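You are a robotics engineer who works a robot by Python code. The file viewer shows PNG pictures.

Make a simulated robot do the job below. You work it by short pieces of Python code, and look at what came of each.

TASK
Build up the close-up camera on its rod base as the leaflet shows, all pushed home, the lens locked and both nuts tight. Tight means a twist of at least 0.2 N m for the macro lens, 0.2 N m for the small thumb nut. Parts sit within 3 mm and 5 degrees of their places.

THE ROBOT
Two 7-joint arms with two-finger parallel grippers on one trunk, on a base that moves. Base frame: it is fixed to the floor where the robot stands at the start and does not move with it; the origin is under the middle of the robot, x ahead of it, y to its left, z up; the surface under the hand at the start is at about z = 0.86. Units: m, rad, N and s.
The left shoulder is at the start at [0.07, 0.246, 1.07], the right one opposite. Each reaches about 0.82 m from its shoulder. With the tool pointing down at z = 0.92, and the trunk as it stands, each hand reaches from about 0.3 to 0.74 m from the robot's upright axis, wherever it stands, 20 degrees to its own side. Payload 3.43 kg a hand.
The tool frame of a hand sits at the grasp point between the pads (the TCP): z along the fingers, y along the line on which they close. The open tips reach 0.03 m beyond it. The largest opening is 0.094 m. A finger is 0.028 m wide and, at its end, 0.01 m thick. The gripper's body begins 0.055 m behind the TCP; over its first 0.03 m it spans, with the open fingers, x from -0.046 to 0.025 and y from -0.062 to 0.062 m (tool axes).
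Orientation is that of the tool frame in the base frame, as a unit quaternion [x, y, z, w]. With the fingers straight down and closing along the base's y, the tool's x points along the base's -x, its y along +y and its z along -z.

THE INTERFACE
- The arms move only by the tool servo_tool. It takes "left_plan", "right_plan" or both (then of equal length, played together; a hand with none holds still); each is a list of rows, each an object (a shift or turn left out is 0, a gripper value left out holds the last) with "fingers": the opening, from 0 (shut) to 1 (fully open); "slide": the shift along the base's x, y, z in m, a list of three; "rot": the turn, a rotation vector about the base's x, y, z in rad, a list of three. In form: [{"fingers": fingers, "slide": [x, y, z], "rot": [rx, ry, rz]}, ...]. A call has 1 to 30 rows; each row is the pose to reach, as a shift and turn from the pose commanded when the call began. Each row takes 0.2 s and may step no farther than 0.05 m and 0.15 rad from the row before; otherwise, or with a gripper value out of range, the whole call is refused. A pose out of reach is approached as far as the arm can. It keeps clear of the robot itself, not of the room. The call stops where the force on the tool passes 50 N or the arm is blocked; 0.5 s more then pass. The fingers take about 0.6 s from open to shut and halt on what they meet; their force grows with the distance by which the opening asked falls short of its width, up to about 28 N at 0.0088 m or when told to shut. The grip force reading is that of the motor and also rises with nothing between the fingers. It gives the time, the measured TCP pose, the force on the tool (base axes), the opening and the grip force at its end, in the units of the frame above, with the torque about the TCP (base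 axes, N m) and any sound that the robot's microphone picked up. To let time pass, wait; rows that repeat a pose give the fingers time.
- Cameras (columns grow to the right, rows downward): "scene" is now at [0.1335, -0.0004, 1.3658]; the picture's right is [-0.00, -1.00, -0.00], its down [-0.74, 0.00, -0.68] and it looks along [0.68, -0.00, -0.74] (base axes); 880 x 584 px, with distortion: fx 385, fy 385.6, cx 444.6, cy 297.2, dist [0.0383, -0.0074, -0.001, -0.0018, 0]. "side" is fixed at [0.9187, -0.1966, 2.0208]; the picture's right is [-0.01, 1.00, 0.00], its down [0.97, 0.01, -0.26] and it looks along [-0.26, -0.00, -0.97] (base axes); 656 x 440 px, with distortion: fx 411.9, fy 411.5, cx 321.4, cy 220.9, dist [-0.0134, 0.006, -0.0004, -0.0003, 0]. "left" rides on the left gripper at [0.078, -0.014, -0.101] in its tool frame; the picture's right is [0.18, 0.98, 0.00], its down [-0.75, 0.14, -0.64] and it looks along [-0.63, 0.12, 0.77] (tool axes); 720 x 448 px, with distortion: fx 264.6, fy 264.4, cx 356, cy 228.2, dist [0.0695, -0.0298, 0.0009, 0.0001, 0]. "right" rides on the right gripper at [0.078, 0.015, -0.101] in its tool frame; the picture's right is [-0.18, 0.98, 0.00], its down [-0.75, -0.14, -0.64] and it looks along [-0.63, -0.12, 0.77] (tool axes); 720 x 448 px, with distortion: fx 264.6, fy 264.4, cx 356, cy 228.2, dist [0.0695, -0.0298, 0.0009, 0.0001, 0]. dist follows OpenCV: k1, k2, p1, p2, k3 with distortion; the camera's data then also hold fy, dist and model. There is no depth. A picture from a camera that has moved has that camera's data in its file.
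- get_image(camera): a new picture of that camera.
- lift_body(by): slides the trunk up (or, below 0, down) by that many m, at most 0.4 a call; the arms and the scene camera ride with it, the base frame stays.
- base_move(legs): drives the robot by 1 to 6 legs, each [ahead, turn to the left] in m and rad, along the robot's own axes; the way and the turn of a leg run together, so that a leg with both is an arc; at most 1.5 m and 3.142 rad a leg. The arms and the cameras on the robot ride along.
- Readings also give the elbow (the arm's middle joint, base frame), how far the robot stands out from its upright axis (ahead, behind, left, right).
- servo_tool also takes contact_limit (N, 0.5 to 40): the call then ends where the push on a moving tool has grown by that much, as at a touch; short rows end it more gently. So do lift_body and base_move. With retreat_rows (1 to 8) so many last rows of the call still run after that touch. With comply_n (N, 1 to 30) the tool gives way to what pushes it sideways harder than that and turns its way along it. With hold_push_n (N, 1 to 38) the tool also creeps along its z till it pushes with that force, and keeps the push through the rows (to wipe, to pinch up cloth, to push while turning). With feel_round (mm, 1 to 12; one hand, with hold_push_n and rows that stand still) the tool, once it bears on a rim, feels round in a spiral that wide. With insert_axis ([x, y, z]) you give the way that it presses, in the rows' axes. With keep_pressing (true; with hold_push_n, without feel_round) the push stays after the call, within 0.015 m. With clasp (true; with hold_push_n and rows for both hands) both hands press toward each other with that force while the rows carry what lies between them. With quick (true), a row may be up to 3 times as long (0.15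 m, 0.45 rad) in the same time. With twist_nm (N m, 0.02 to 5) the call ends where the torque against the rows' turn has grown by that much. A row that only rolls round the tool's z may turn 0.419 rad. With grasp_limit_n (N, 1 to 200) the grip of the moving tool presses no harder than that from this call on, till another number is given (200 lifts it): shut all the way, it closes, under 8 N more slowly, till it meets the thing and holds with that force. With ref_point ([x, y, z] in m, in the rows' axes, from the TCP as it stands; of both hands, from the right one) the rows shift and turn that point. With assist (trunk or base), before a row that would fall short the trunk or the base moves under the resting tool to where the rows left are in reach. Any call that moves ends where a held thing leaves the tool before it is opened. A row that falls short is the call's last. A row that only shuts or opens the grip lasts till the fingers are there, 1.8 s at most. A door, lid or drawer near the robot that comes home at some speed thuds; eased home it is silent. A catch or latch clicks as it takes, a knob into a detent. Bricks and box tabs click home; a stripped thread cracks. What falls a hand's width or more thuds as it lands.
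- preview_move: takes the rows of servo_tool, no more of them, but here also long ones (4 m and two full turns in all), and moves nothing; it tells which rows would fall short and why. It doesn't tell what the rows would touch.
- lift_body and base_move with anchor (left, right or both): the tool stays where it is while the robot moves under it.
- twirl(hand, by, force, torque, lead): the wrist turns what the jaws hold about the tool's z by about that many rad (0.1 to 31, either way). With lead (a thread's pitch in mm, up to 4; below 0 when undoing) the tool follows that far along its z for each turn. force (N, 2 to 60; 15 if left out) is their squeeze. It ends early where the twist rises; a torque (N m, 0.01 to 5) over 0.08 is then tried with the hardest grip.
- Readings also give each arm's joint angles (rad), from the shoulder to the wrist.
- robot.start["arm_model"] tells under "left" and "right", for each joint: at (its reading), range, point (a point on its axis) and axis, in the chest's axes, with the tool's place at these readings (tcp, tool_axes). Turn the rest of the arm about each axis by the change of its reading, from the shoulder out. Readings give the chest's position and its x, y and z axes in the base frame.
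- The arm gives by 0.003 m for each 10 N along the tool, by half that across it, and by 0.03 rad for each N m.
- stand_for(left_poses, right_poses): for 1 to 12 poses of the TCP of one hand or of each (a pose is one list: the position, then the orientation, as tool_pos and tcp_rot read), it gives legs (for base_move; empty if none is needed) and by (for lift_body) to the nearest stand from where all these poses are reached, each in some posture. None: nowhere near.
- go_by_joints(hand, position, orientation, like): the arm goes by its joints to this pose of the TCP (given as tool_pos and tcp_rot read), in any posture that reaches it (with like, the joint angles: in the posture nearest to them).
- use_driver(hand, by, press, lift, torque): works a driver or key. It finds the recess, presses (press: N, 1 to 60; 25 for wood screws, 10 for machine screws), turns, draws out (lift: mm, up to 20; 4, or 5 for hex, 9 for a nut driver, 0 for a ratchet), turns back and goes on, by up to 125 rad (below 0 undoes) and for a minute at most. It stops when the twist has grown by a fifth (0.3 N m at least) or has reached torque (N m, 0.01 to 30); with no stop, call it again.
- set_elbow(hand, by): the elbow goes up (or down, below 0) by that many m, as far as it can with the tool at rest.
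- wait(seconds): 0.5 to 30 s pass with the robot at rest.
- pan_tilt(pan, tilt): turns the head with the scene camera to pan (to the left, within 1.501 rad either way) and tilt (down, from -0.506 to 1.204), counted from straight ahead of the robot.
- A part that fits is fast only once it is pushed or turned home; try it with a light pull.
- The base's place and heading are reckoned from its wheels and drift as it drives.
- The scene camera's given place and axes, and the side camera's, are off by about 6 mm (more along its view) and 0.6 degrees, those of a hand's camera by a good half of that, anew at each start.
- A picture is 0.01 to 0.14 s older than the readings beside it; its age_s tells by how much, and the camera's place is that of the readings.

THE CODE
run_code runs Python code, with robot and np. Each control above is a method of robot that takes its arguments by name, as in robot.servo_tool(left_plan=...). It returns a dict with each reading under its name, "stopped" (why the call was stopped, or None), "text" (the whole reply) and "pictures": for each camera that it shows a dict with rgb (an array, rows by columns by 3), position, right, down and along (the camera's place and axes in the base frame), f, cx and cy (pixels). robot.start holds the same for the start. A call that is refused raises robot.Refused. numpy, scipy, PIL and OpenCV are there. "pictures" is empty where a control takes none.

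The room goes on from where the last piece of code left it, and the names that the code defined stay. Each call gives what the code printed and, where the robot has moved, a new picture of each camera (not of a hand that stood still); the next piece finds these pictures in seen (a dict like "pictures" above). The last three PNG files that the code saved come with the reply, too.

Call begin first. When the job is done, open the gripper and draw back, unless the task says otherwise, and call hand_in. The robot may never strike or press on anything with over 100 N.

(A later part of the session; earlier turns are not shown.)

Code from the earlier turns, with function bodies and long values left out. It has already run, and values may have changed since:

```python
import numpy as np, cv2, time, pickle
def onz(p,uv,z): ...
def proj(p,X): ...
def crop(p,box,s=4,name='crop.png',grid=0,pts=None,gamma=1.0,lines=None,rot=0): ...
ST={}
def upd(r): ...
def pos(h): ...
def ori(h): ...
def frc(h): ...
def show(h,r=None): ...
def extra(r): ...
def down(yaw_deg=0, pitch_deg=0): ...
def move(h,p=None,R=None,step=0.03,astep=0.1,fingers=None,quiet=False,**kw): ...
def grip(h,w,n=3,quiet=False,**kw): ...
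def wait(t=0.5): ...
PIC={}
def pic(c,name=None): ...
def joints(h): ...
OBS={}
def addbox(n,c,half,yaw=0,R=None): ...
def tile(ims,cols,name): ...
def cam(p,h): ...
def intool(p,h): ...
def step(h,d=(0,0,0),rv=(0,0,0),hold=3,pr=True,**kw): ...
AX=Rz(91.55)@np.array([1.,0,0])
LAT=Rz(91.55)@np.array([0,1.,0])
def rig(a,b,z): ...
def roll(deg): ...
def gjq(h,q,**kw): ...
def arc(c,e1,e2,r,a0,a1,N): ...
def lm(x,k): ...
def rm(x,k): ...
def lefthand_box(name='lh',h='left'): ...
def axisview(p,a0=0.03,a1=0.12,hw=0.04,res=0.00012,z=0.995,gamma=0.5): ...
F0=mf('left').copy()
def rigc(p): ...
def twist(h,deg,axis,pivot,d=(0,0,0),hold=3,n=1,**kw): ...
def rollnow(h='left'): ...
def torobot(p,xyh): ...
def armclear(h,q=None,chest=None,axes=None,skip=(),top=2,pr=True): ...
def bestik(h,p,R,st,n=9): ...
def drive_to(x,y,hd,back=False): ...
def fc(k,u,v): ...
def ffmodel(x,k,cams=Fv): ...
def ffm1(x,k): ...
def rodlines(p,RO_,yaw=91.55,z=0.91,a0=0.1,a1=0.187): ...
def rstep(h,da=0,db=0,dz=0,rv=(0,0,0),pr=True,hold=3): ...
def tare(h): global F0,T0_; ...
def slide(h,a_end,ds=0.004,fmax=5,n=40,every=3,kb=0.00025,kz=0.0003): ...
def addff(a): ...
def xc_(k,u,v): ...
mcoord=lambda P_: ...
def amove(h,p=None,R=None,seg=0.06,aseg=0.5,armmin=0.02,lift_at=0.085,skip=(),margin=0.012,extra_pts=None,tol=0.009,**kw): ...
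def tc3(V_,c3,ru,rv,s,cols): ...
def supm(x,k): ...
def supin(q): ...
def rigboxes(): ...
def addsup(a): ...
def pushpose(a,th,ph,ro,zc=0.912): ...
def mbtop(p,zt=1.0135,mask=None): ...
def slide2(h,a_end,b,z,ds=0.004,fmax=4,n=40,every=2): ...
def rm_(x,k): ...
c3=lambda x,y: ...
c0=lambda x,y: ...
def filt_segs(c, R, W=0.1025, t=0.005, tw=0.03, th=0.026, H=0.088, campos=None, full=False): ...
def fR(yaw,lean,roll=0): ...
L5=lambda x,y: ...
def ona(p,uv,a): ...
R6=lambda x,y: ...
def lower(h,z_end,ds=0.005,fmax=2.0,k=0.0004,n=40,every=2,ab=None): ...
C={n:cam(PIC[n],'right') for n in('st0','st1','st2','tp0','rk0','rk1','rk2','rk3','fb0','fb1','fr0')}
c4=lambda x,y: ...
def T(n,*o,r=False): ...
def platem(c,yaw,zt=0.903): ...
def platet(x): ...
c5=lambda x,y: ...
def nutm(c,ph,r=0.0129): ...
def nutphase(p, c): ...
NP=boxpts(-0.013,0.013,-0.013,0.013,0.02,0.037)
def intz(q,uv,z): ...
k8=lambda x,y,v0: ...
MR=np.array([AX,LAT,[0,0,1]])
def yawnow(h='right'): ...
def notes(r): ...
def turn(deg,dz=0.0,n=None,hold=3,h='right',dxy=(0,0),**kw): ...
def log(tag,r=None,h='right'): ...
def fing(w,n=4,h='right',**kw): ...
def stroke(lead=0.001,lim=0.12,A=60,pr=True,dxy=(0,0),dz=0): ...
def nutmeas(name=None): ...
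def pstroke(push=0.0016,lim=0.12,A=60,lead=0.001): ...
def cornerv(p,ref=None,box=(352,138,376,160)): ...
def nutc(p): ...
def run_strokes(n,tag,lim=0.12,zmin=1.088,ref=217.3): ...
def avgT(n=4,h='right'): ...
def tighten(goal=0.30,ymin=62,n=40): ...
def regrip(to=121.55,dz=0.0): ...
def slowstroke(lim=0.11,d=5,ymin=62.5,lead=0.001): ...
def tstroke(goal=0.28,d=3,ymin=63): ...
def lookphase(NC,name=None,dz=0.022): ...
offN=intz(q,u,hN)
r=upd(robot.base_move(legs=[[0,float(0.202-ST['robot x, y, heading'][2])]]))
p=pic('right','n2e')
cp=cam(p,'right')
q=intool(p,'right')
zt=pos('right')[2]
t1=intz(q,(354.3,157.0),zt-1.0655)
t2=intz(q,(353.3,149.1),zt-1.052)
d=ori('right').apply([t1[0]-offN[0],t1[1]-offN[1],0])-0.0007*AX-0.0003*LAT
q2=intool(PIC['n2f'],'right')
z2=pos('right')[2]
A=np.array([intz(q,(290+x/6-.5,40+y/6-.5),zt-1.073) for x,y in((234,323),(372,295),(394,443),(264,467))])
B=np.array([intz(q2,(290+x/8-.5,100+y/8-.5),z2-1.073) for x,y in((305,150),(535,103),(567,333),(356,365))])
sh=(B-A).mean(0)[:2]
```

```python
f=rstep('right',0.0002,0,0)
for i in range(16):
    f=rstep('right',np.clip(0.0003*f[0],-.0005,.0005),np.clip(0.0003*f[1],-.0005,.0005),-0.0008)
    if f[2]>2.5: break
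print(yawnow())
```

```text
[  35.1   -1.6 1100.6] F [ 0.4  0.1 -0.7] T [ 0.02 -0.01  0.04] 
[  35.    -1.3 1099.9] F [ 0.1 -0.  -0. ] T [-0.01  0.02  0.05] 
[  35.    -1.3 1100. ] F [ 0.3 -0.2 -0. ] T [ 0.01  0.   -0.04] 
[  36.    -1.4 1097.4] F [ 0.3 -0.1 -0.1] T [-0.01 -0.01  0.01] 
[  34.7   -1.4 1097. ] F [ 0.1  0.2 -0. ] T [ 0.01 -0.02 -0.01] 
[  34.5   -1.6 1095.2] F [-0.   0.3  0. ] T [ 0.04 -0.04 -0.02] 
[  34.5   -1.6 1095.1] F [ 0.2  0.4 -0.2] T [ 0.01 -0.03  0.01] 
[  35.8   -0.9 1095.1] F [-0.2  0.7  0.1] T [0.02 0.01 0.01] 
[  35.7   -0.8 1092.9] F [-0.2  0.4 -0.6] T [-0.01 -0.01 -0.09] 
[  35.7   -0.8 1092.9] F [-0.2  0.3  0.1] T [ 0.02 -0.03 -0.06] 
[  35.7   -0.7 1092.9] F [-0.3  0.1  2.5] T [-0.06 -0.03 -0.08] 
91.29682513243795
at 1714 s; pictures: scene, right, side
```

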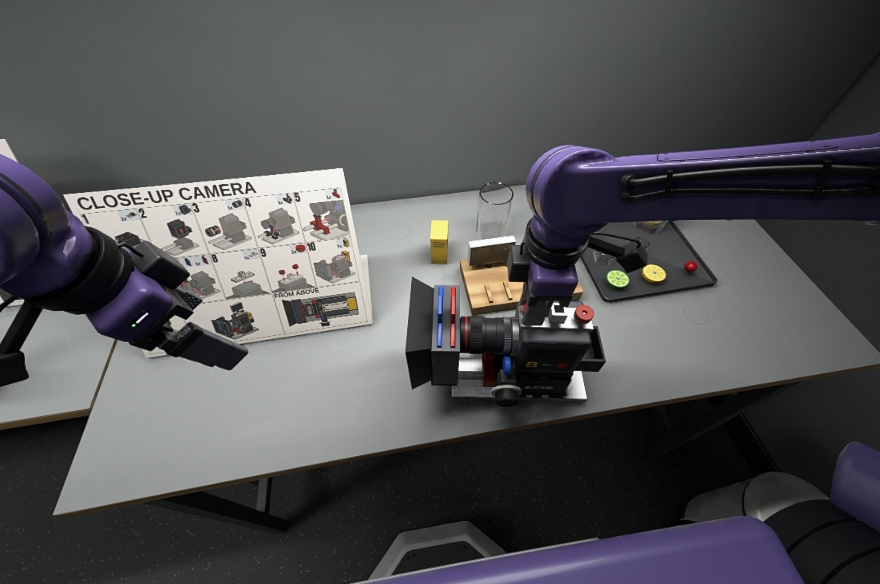

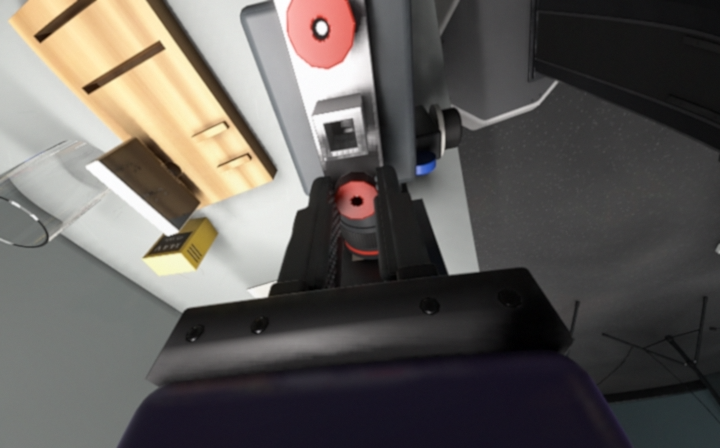

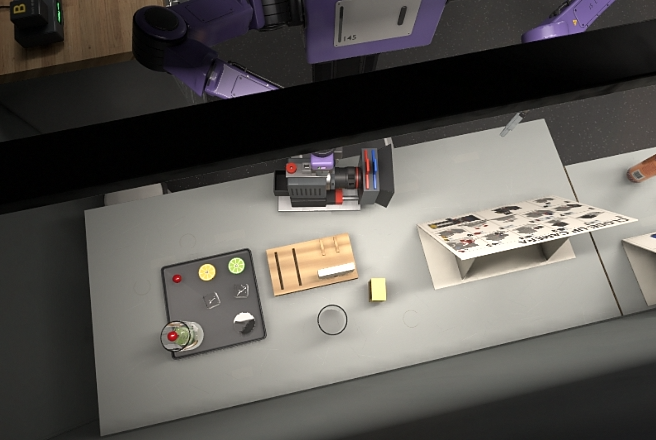

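```python
r=turn(61.55-yawnow(),-0.0003,twist_nm=0.2);log('turn',r)
NS2=0
def run2(n,lim=0.13):
    global NS2
    for i in range(n):
        r,f1,f,t=pstroke(push=0.0012,lead=0.001 if pos('right')[2]>1.0885 else 0.0,lim=lim);p,u=nutmeas('nv');NS2+=1;print('    ',NS2,'pushed',f1.round(1),u.round(1))
        if r['stopped'] or t[2]>lim: return True
    return False
hit=run2(12)
crop(PIC['nv'],(290,120,430,240),8,'a.png',gamma=0.8)
```

```text
turn yaw 61.8 [  35.7   -0.8 1092.7] F [-0.4 -0.4  2.5] T [ 0.02 -0.01  0.01] 0.0233 25.0
turn yaw 61.3 [  35.2   -1.1 1092.4] F [ 1.8 -0.7  3. ] T [-0.04 -0.05  0.02] 0.0247 27.5
     1 pushed [-0.3  0.5  2.4] [356.5 201. ]
turn yaw 61.2 [  34.9   -1.6 1093.1] F [ 2.  -0.1  3.1] T [ 0.08 -0.02  0.03] 0.0244 28.0
     2 pushed [1.8 0.3 2.2] [356.6 201. ]
turn yaw 61.3 [  34.7   -0.4 1091.1] F [-0.4 -0.2  3. ] T [0.01 0.   0.01] 0.0234 27.9
     3 pushed [-0.2  0.   2.1] [356.7 201.6]
turn yaw 61.4 [  34.3   -0.4 1092.1] F [ 0.4 -0.2  5.2] T [ 0.05 -0.07  0.04] 0.0245 27.7
     4 pushed [-0.5  0.4  2.8] [356.7 201.1]
turn yaw 61.6 [  35.3   -0.6 1092.3] F [-0.7 -0.1  5.7] T [ 0.05 -0.03  0.07] 0.0244 27.2
     5 pushed [-0.4 -0.   2.7] [356.8 201.8]
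turn yaw 61.6 [  35.3   -0.6 1092.6] F [-0.3  0.4  5.4] T [0.06 0.01 0.04] 0.0232 27.5
     6 pushed [-0.8 -0.5  4.9] [356.8 201.4]
turn yaw 61.2 [  35.3    0.3 1092.2] F [-0.7  0.   4.9] T [ 0.06 -0.02  0.05] 0.0248 28.3
     7 pushed [-0.3 -0.2  2.4] [356.8 202.4]
turn yaw 61.2 [  34.1    0.2 1090.9] F [ 0.2 -0.2  2.8] T [ 0.05  0.03 -0.01] 0.0247 27.7
     8 pushed [-0.5 -1.4  2.5] [356.9 202.6]
turn yaw 61.3 [  35.5   -1.  1092.8] F [ 1.8 -0.2  2.9] T [ 0.04 -0.2   0.05] 0.0233 27.7
     9 pushed [0.  0.1 2.3] [356.7 201.9]
turn yaw 61.4 [  34.6    0.6 1090.6] F [-0.4  0.4  2.5] T [ 0.14 -0.03  0.04] 0.0249 27.9
     10 pushed [-0.3  0.1  2.6] [357.  202.9]
turn yaw 61.2 [  34.3    0.4 1090.9] F [-0.5  0.2  3.2] T [ 0.02  0.02 -0.02] 0.0245 27.7
     11 pushed [-0.3 -0.2  2.4] [356.8 202.8]
turn yaw 61.2 [  35.5    0.5 1091. ] F [-0.5  0.9  3.5] T [0.01 0.03 0.04] 0.0231 28.3
     12 pushed [-0.2 -0.3  3.1] [356.8 202.5]
at 1798 s; pictures: scene, right, side, a.png
```

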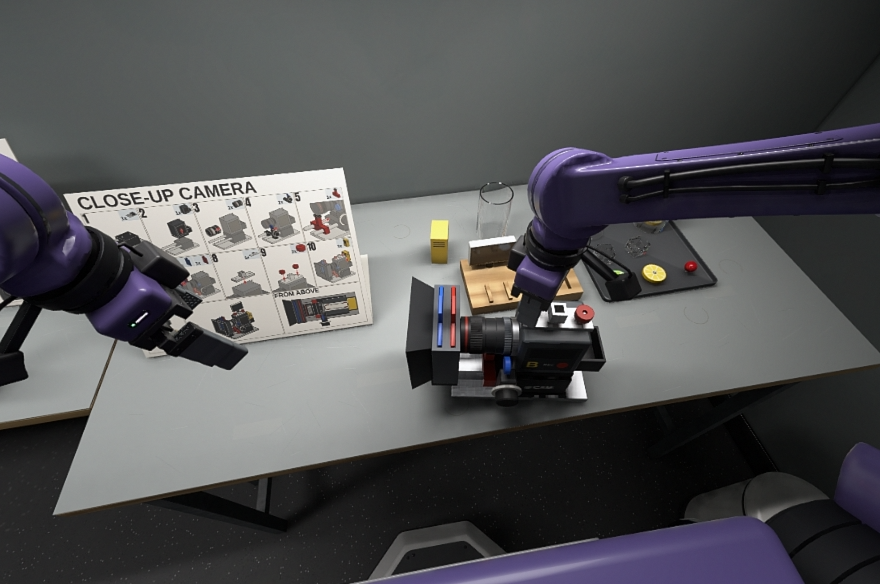

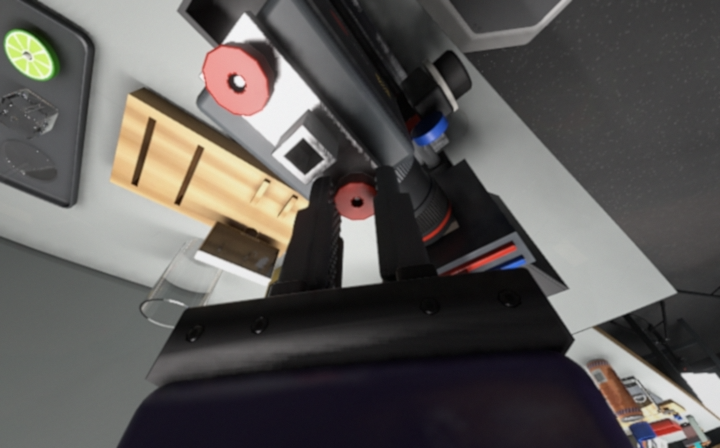

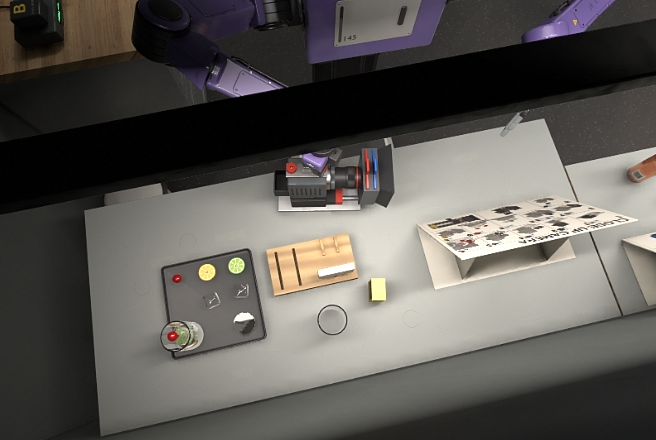

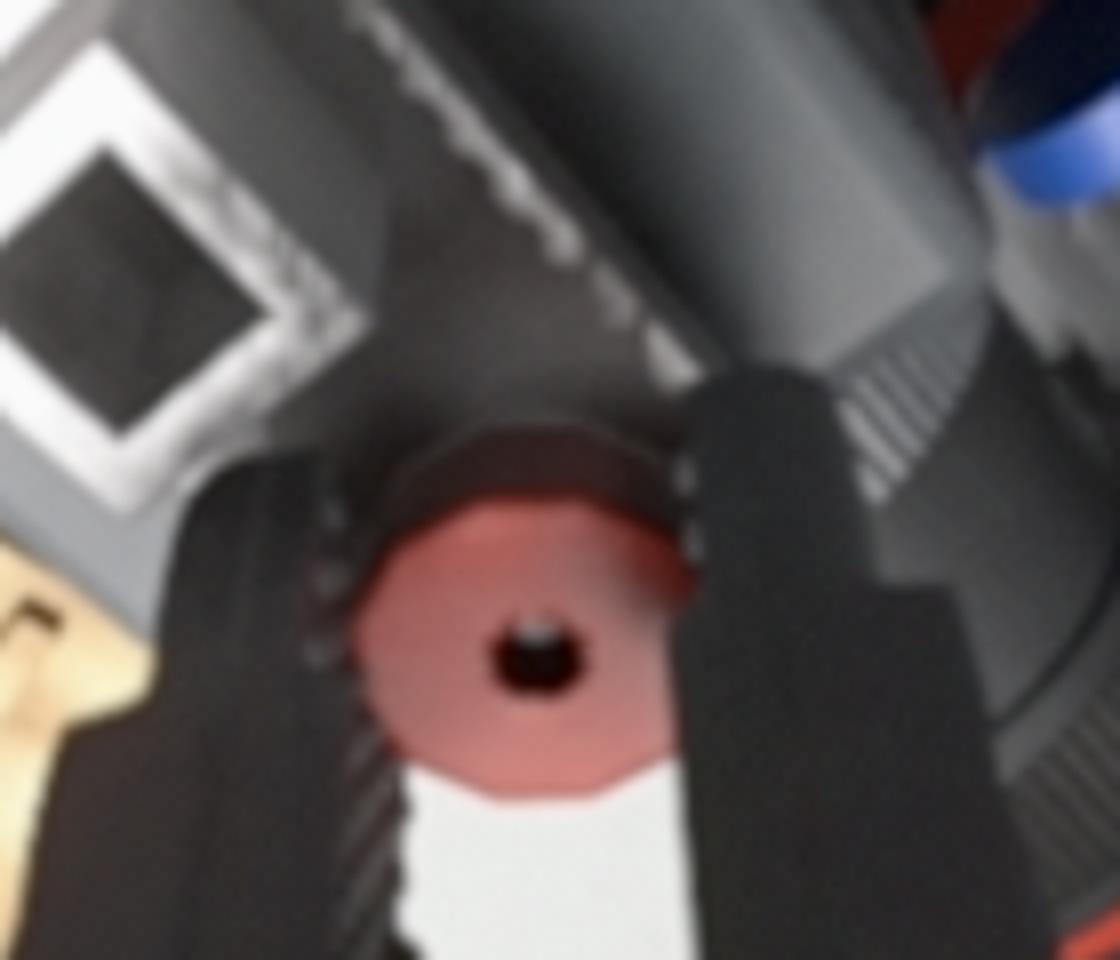

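```python
tot=0
for i in range(6):
    f=rstep('right',0,0,0.0008);tot+=0.0008
    if f[2]<-2: break
rstep('right',0,0,-tot+0.0005)
hit=run2(14)
crop(PIC['nv'],(290,120,430,240),8,'a.png',gamma=0.8)
```

```text
[  35.5    0.5 1091. ] F [0.  0.3 3. ] T [ 0.02  0.02 -0.02] 
[  35.5    0.5 1091. ] F [-0.2  0.2  0.3] T [ 0.04 -0.03 -0.05] 
[  35.5    0.4 1091. ] F [ 0.1  1.  -0.1] T [ 0.08 -0.06 -0.01] 
[  35.8   -1.8 1091.9] F [ 0.5  2.2 -3. ] T [ 0.11 -0.08  0.02] 
[  35.8   -1.5 1091.8] F [-0.3  1.6  0.2] T [ 0.05 -0.03 -0.03] 
turn yaw 61.4 [  35.4   -0.2 1090.8] F [-0.8  0.5  2.7] T [-0.03  0.01  0.03] 0.0244 28.3
     13 pushed [-0.4 -0.6  3.1] [356.8 202.3]
turn yaw 61.4 [  34.8    1.  1091.6] F [-1.2  1.   5. ] T [0.03 0.04 0.03] 0.0243 28.3
     14 pushed [-0.5 -0.2  3.1] [356.9 203. ]
turn yaw 61.3 [  35.5    0.1 1090.6] F [-0.3  1.3  2.9] T [-0.01  0.02  0.02] 0.0231 27.9
     15 pushed [-0.2  0.1  2. ] [356.8 202.8]
turn yaw 61.2 [  35.3   -0.5 1088.1] F [ 1.9 -2.3  2.8] T [ 0.02 -0.07  0.03] 0.0245 27.7
     16 pushed [ 0.1 -1.7  2.3] [356.6 202.9]
turn yaw 61.3 [  35.3   -0.6 1089.6] F [-0.9 -0.2  2.9] T [0.02 0.   0.05] 0.0246 28.2
     17 pushed [-0.4 -2.1  2.5] [356.8 202.5]
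turn yaw 61.2 [  35.4    0.4 1089.6] F [-0.1 -0.9  3.2] T [-0.01  0.03 -0.02] 0.0235 27.6
     18 pushed [-0.2 -2.5  3. ] [356.8 202.8]
turn yaw 61.6 [  35.2   -0.  1090. ] F [-0.8  0.3  5.2] T [ 0.09 -0.01  0.04] 0.0248 28.2
     19 pushed [-0.2 -2.   4.4] [356.8 202.6]
turn yaw 61.2 [  35.5    0.1 1089.1] F [ 2.1 -0.6  3.3] T [-0.01 -0.05  0.04] 0.0244 28.1
     20 pushed [ 1.9 -0.2  2.3] [356.7 202.6]
turn yaw 61.6 [  34.4    0.4 1090.4] F [-1.3 -0.4  5. ] T [ 0.06 -0.02  0.08] 0.0232 28.1
     21 pushed [ 0.1 -1.   3.5] [356.8 202.8]
turn yaw 61.3 [  34.3   -0.2 1089. ] F [-0.5 -0.   3.2] T [ 0.02 -0.06  0.04] 0.0246 27.5
     22 pushed [-0.5 -0.   2.7] [356.8 203.2]
turn yaw 60.9 [  34.1   -0.4 1087.5] F [-0.9 -0.4  3.3] T [ 0.   -0.01  0.03] 0.0245 27.8
     23 pushed [-0.  -0.4  3.1] [357.2 204. ]
turn yaw 84.7 [  34.8    0.6 1089.5] F [ 0.  -0.5  0.5] T [-0.03 -0.01 -0.1 ] 0.0233 28.1 stopped in row 4 (right hand): the torque grew by the amount asked; the commanded pose is now the measured one
     24 pushed [-0.2 -0.2  3. ] [356.7 203.2]
at 1889 s; pictures: scene, right, side, a.png
```

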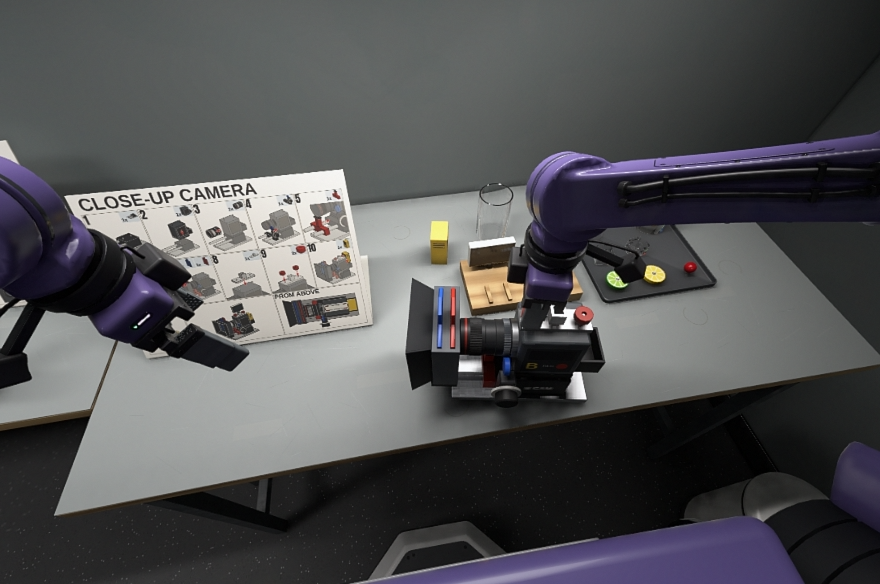

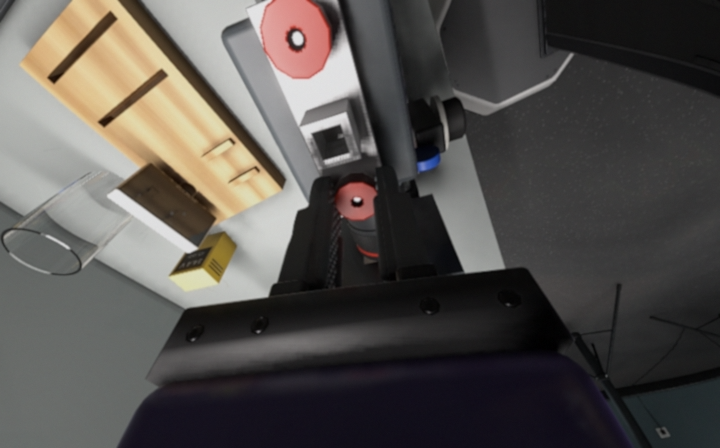

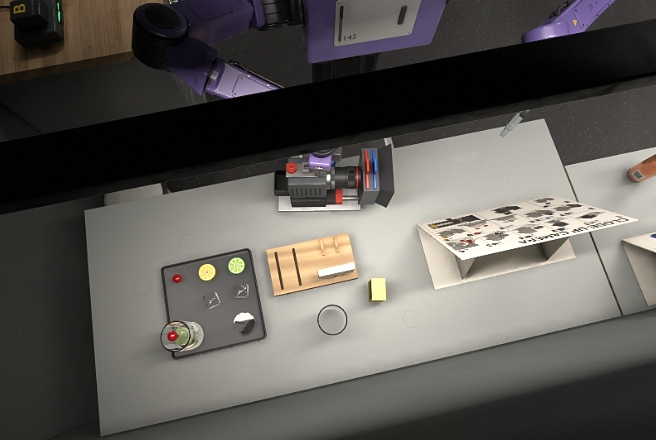

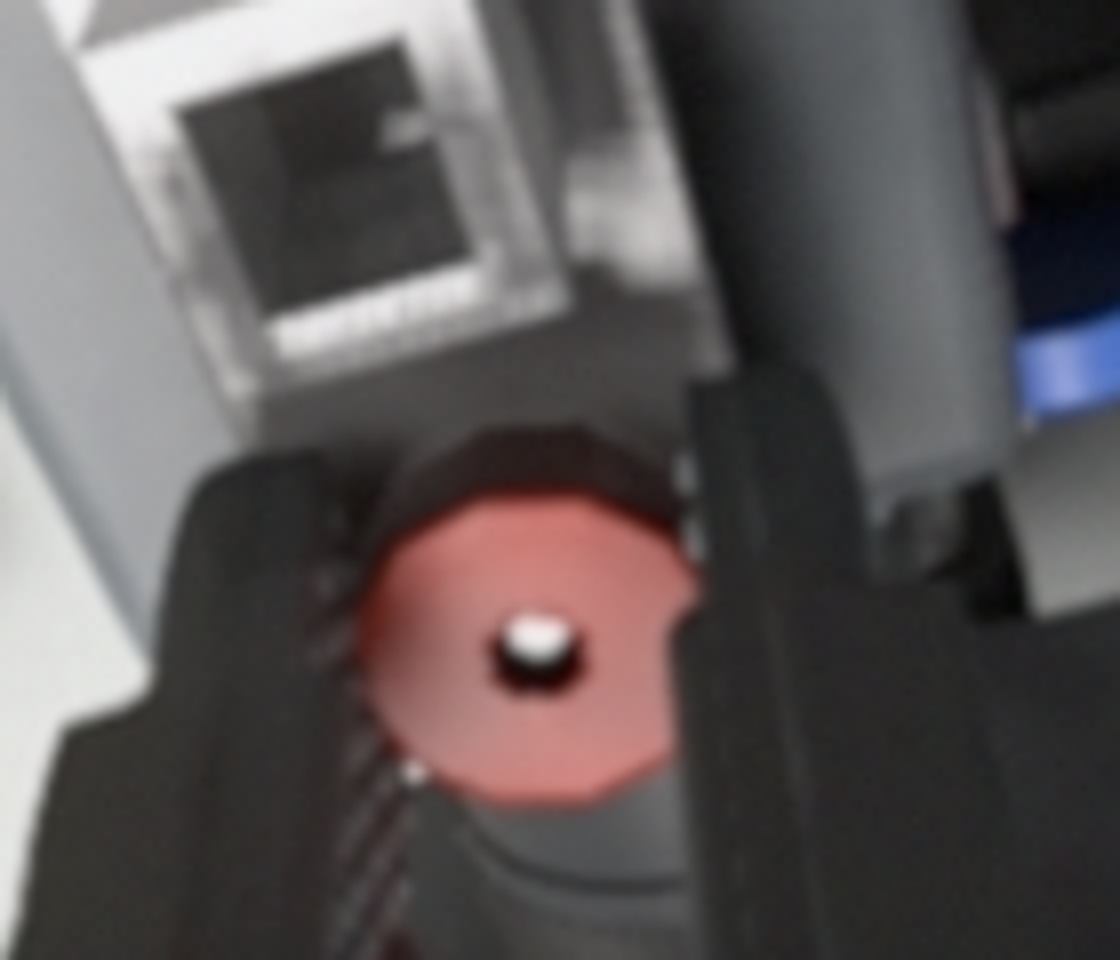

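```python
def tstroke2(goal=0.37,d=3,ymin=65):
    L=[]
    while yawnow()>ymin:
        r=turn(-d,0,hold=1);t0=np.array(r['right_ft_torque'])[2]-T0_[2];L.append(t0)
        print('yaw %.1f'%yawnow(),'T %.2f'%t0,(MR@(frc('right')-F0)).round(1),ST['right_opening'],*notes(r))
        if notes(r) or t0>0.48 or (len(L)>=3 and np.mean(L[-3:])>goal): return True
    return False
done=tstroke2()
for k in range(4):
    if done: break
    y=yawnow();regrip(y+45);print('regrip',ST['right_opening']);done=tstroke2()
print(done)
```

```text
yaw 82.3 T 0.15 [-1.2  0.7 -0.2] 0.0233
yaw 79.1 T 0.19 [-0.7  0.8  1.3] 0.0232
yaw 76.2 T 0.15 [-0.5  2.5 -0.4] 0.0232
yaw 73.3 T 0.13 [0.1 0.3 0.4] 0.0232
yaw 70.2 T 0.16 [-1.  -0.3  0.3] 0.0232
yaw 67.3 T 0.20 [-1.   0.1 -1. ] 0.0232
yaw 64.5 T 0.17 [-0.5 -0.4  1.1] 0.0232
regrip 0.0231
yaw 106.8 T 0.18 [ 0.  -0.6  1.1] 0.0234
yaw 104.1 T 0.18 [-0.4 -1.1 -0.1] 0.0234
yaw 101.0 T 0.17 [-0.1  0.3  0.1] 0.0234
yaw 98.2 T 0.16 [ 0.  -0.8  0.9] 0.0234
yaw 95.1 T 0.20 [-0.1  0.5  0.5] 0.0234
yaw 92.1 T 0.17 [-0.9  0.1  0.5] 0.0234
yaw 89.4 T 0.22 [-2.5 -1.   0.1] 0.0234
yaw 85.9 T 0.03 [-0.2  1.1  0.4] 0.0234
yaw 83.2 T 0.21 [0.  0.7 0.4] 0.0234
yaw 80.2 T 0.23 [-0.3 -0.5 -0.5] 0.0234
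yaw 77.1 T 0.15 [-0.2  1.5  0.7] 0.0234
yaw 74.2 T 0.25 [-0.5 -0.8  0.4] 0.0234
yaw 71.2 T 0.23 [-0.3  0.8  0.1] 0.0234
yaw 68.1 T 0.23 [-1.1  0.1  1.4] 0.0234
yaw 65.3 T 0.27 [-0.7  0.1 -0. ] 0.0234
yaw 62.4 T 0.27 [-0.7  2.9 -0.3] 0.0234
regrip 0.0232
yaw 105.1 T 0.29 [ 0.3 -0.4  1.1] 0.0232
yaw 102.1 T 0.24 [-0.2  0.   1. ] 0.0232
yaw 99.2 T 0.28 [-0.1  0.3 -0.3] 0.0232
yaw 96.2 T 0.28 [-0.1  0.6 -0.7] 0.0232
yaw 93.1 T 0.25 [-1.3  1.1  0.6] 0.0232
yaw 90.2 T 0.27 [2.3 0.6 0.4] 0.0232
yaw 86.8 T 0.21 [ 1.5  0.5 -0.3] 0.0232
yaw 84.3 T 0.33 [ 1.9 -0.1 -0.6] 0.0232
yaw 80.8 T 0.29 [ 0.1 -1.8  1. ] 0.0232
yaw 78.0 T 0.30 [-0.2  0.5 -0.2] 0.0233
yaw 75.2 T 0.30 [ 0.3 -0.  -0.5] 0.0233
yaw 72.4 T 0.34 [-0.8 -0.3  1. ] 0.0233
yaw 69.0 T 0.35 [-0.1  0.8  0.5] 0.0233
yaw 66.2 T 0.34 [-0.4  0.5  0.5] 0.0233
yaw 63.0 T 0.41 [-0.8  0.2 -0.6] 0.0233
True
at 1922 s; pictures: scene, right, side
```

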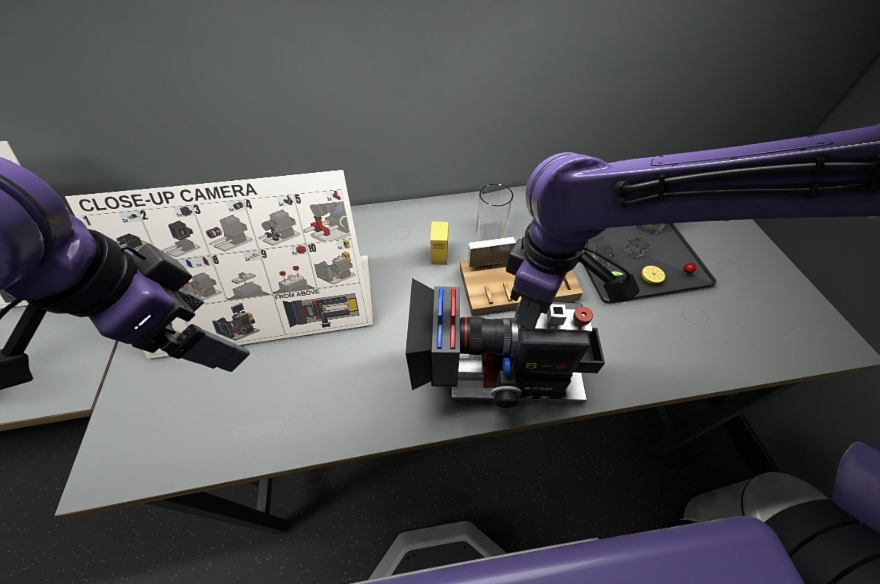

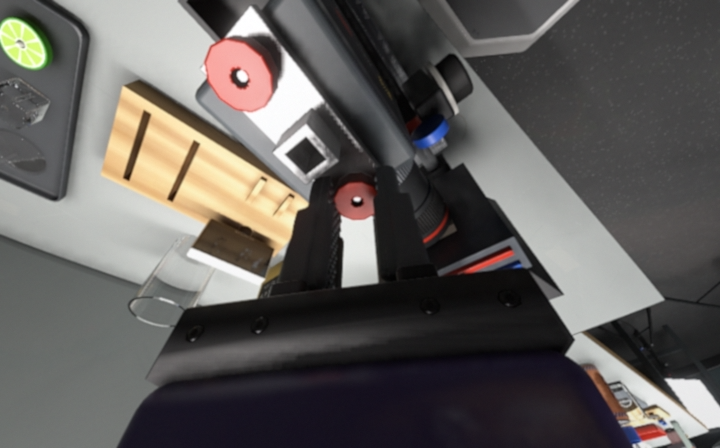

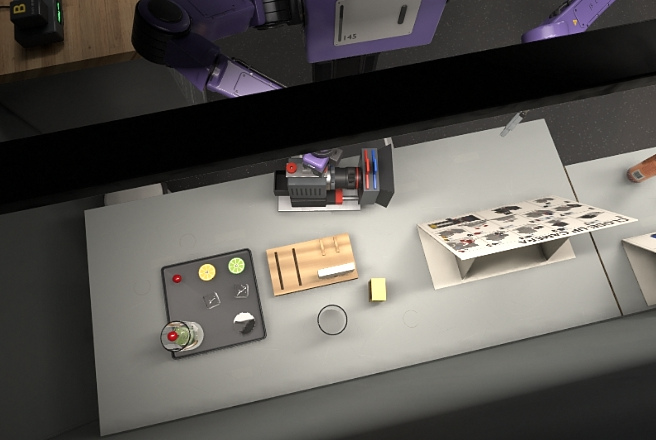

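```python
NC2=rig(0.0355,-0.0003,1.0695)
y=yawnow();r=fing(0.031,n=4);r=turn(y+46-yawnow(),0,hold=2)
ph0=lookphase(NC2,'nq0')
Tb=np.mean([upd(robot.servo_tool(right_plan=[{'slide':[0,0,0]}]))['right_ft_torque'] for i in range(4)],0);print(Tb)
r=fing(0.0,n=6);log('shut',r)
for i in range(12):
    r=turn(-1.0,0,n=2,hold=0);t=r['right_ft_torque'][2]-Tb[2];print('yaw %.1f'%yawnow(),'Tz %.2f'%t,ST['right_opening'],(MR@(frc('right')-F0)).round(1),*notes(r))
    if t>0.42: break
ph1=lookphase(NC2,'nq1')
```

```text
nut r 0.0127 centre [  35.5   -1.5 1069.5] phase 11.3 amp 0.095 mm hand yaw 109.2
[0.02   0.     0.0025]
shut yaw 109.2 [  34.2   -2.1 1087.4] F [-0.2  0.4  0.2] T [ 0.04 -0.02  0.  ] 0.0229 28.2
yaw 108.8 Tz 0.27 0.0229 [-0.3  0.6  1. ]
yaw 107.6 Tz 0.33 0.0229 [ 0.9 -0.1  1. ]
yaw 107.1 Tz 0.32 0.0229 [ 0.1 -0.5 -0.2]
yaw 106.0 Tz 0.34 0.0234 [-0.3 -0.2 -0.2]
yaw 104.9 Tz 0.24 0.0233 [-3.8 -0.1  0.6]
yaw 104.1 Tz 0.25 0.0235 [-1.7 -0.2  0.3]
yaw 103.0 Tz 0.38 0.0235 [-1.2 -0.1  0.3]
yaw 102.2 Tz 0.30 0.0235 [ 0.1 -0.2 -0.3]
yaw 101.0 Tz 0.36 0.0235 [ 0.1 -0.   0.4]
yaw 99.7 Tz 0.29 0.0235 [ 0.4 -0.9  1.5]
yaw 99.1 Tz 0.30 0.0235 [-0.   0.9 -0.5]
yaw 98.0 Tz 0.42 0.0235 [-0.3  1.3  0.5]
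nut r 0.0129 centre [  36.6   -1.6 1069.5] phase 1.9 amp 0.124 mm hand yaw 97.4
at 1942 s; pictures: scene, right, side
```

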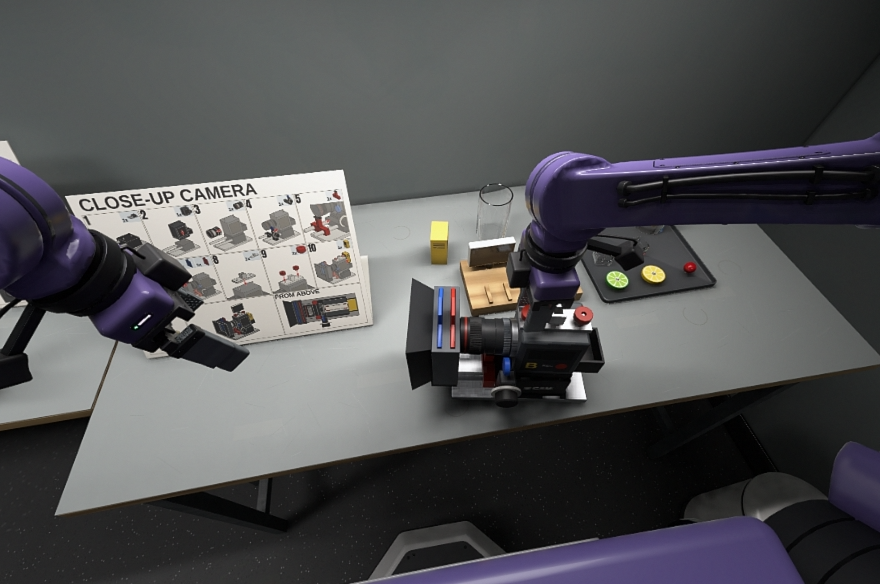

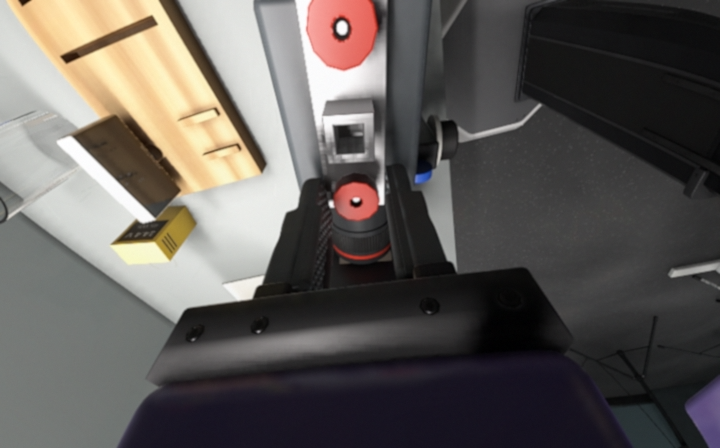

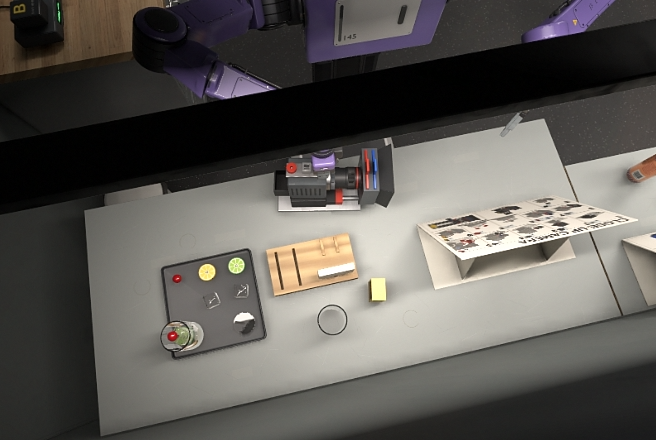

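```python
step('right',[0,0,0.035],pr=False);addbox('nutF',rig(0.036,-0.001,1.061),[0.013,0.013,0.009],92)
grip('right',0.094,n=4,quiet=True)
amove('right',rig(-0.055,0.0,1.135),down(91.55),margin=0.015);wait(0.5);pic('right','pk0')
T('out rear-near',('st2',c4(478,180)),('st0',c4(108,267)),r=True)
T('out rear-far',('st2',c4(559,520)),('st0',c4(249,577)),('st1',c4(170,31)),r=True)
T('in rear-near',('st2',c4(502,203)),('st0',c4(136,288)),r=True)
T('in rear-far',('st2',c4(571,496)),('st0',c4(257,557)),('st1',c4(202,52)),r=True)
crop(PIC['pk0'],(270,30,450,180),7,'a.png',gamma=0.5,grid=10)
# leaflet pictures for the battery and monitor
print([(k,PIC[k]['rgb'].shape) for k in PIC if k.startswith('l')][:30])
```

```text
out rear-near [-0.092   0.0301  0.9822] [[0.0, 0.1], [-0.0, -0.1]]
out rear-far [-0.0908 -0.0328  0.9829] [[-0.3, -0.5], [-0.0, 0.0], [-0.5, 0.5]]
in rear-near [-0.0885  0.0259  0.982 ] [[0.0, 0.1], [-0.0, -0.1]]
in rear-far [-0.0871 -0.0287  0.9823] [[-0.3, -0.1], [-0.0, -0.2], [-0.2, 0.6]]
[('leaf1', (448, 720, 3)), ('lf0', (448, 720, 3)), ('lf1', (448, 720, 3)), ('lf2', (448, 720, 3)), ('lf3', (448, 720, 3)), ('lg0', (448, 720, 3)), ('lg1', (448, 720, 3)), ('lg2', (448, 720, 3)), ('lh0', (448, 720, 3))]
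at 1947 s; pictures: scene, right, side, a.png
```

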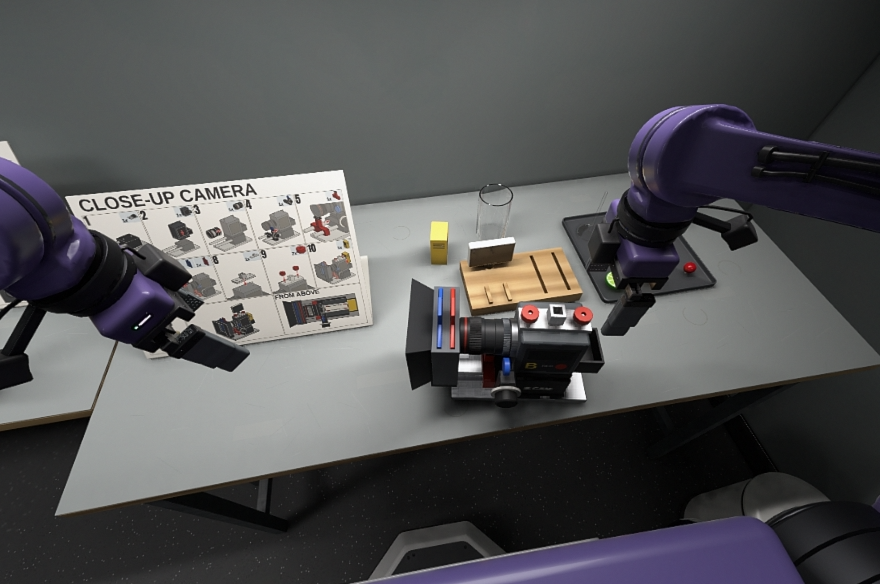

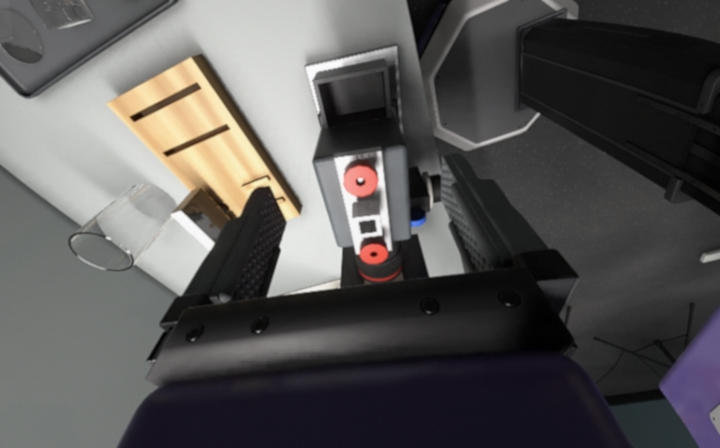

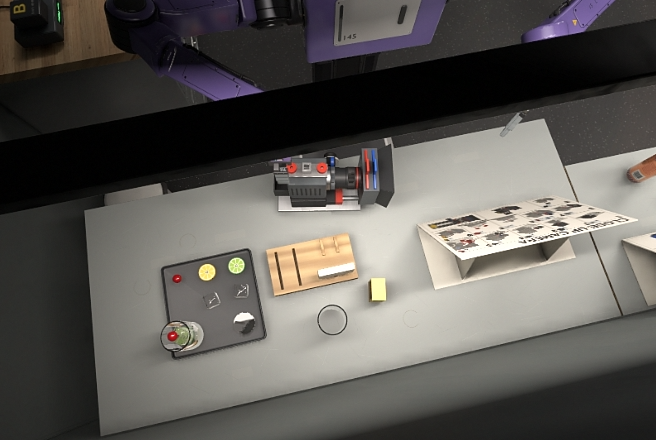

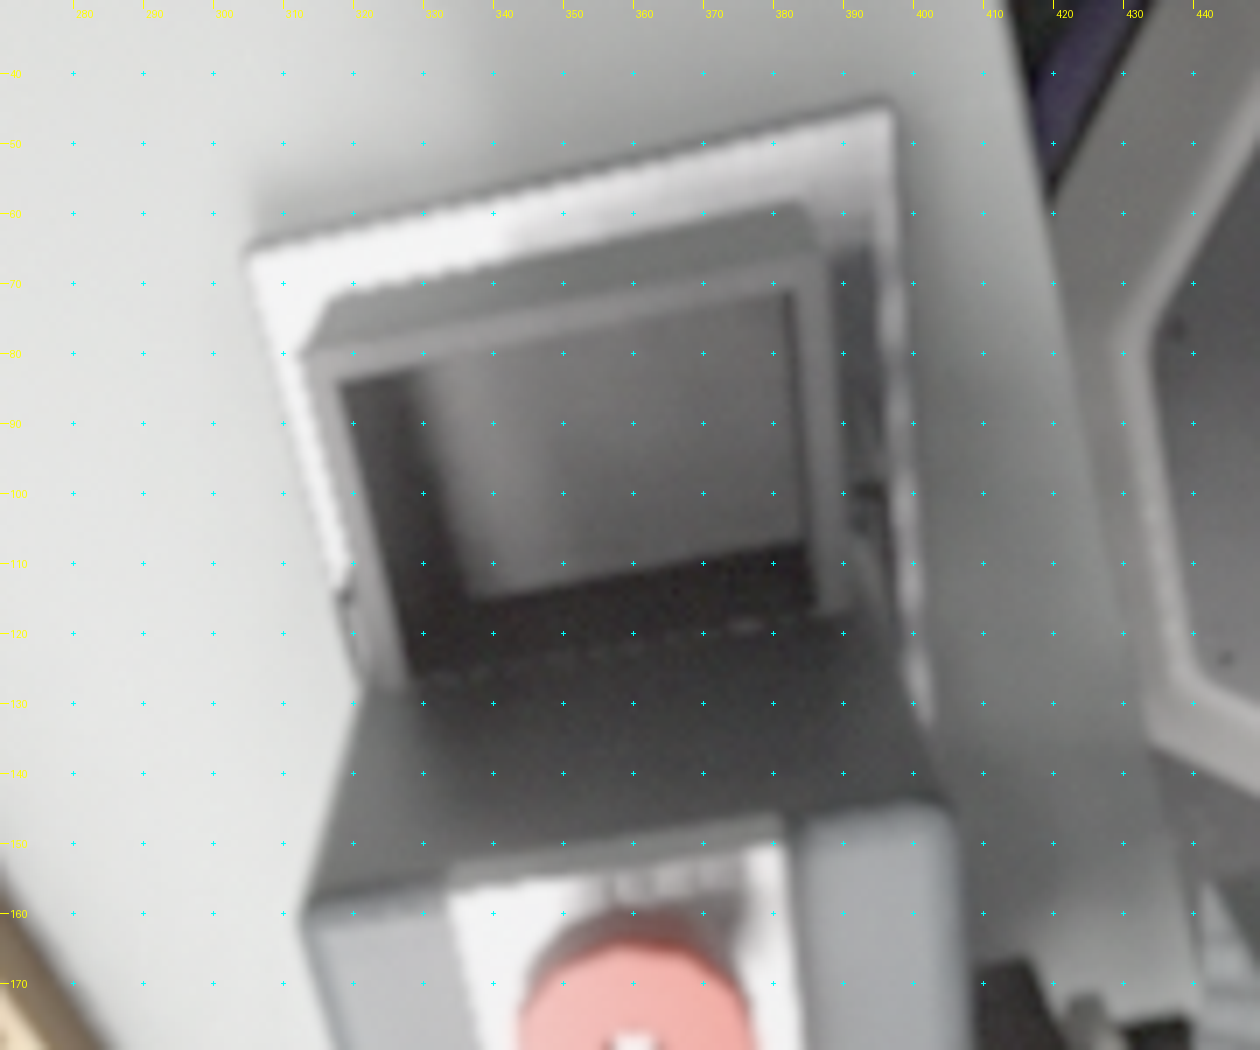

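```python
ck=cam(PIC['pk0'],'right');k7=lambda x,y:(270+x/7-.5,30+y/7-.5)
for n,uv,z in[('in rf',(337,383),.9825),('in rn',(793,291),.9825),('out rf',(298,356),.9825),('out rn',(827,250),.9825),('dash n',(745,626),.9825),('dash m',(560,660),.9825),('in ff',(413,680),.9825),('in fn',(820,612),.9825),('plate rf',(446,896),1.052),('plate rn',(786,843),1.052),('plate rn low',(780,814),1.045),('body rear top',(380,884),1.043)]: print(n,(rigc(onz(ck,k7(*uv),z))*1000).round(1))
for n,uv in[('dash1',(340,275)),('dash2',(480,243))]: print(n,(rigc(onz(C['st1'],c4(*uv),.9825))*1000).round(1))
for zf in(0.935,0.94,0.945,0.95): print(zf,(rigc(onz(ck,k7(470,602),zf))*1000).round(1),(rigc(onz(ck,k7(803,540),zf))*1000).round(1))
crop(PIC['st1'],(230,0,370,110),9,'a.png',gamma=0.45,grid=10)
tile([crop(PIC[k],(0,0,720,448),1,None) for k in('lf0','lf1','lf2','lf3','lg0','lg1','lg2','lh0')],2,'b.png')
```

```text
in rf [-89.9 -26.8 982.5]
in rn [-89.3  29.2 982.5]
out rf [-93.5 -30.6 982.5]
out rn [-92.6  33.6 982.5]
dash n [-52.6  18.6 982.5]
dash m [-52.9  -6.4 982.5]
in ff [-53.9 -26.5 982.5]
in fn [-52.5  28.6 982.5]
plate rf [ -53.7  -17.7 1052. ]
plate rn [ -52.8   18.8 1052. ]
plate rn low [ -53.    18.7 1045. ]
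body rear top [ -52.4  -26.1 1043. ]
dash1 [-51.7 -16.8 982.5]
dash2 [-51.9  11.5 982.5]
0.935 [-48.7 -22.4 935. ] [-48.   29.8 935. ]
0.94 [-50.1 -21.8 940. ] [-49.5  29.5 940. ]
0.945 [-51.5 -21.2 945. ] [-50.9  29.3 945. ]
0.95 [-53.  -20.6 950. ] [-52.4  29.  950. ]
at 1947 s; pictures: a.png, b.png
```

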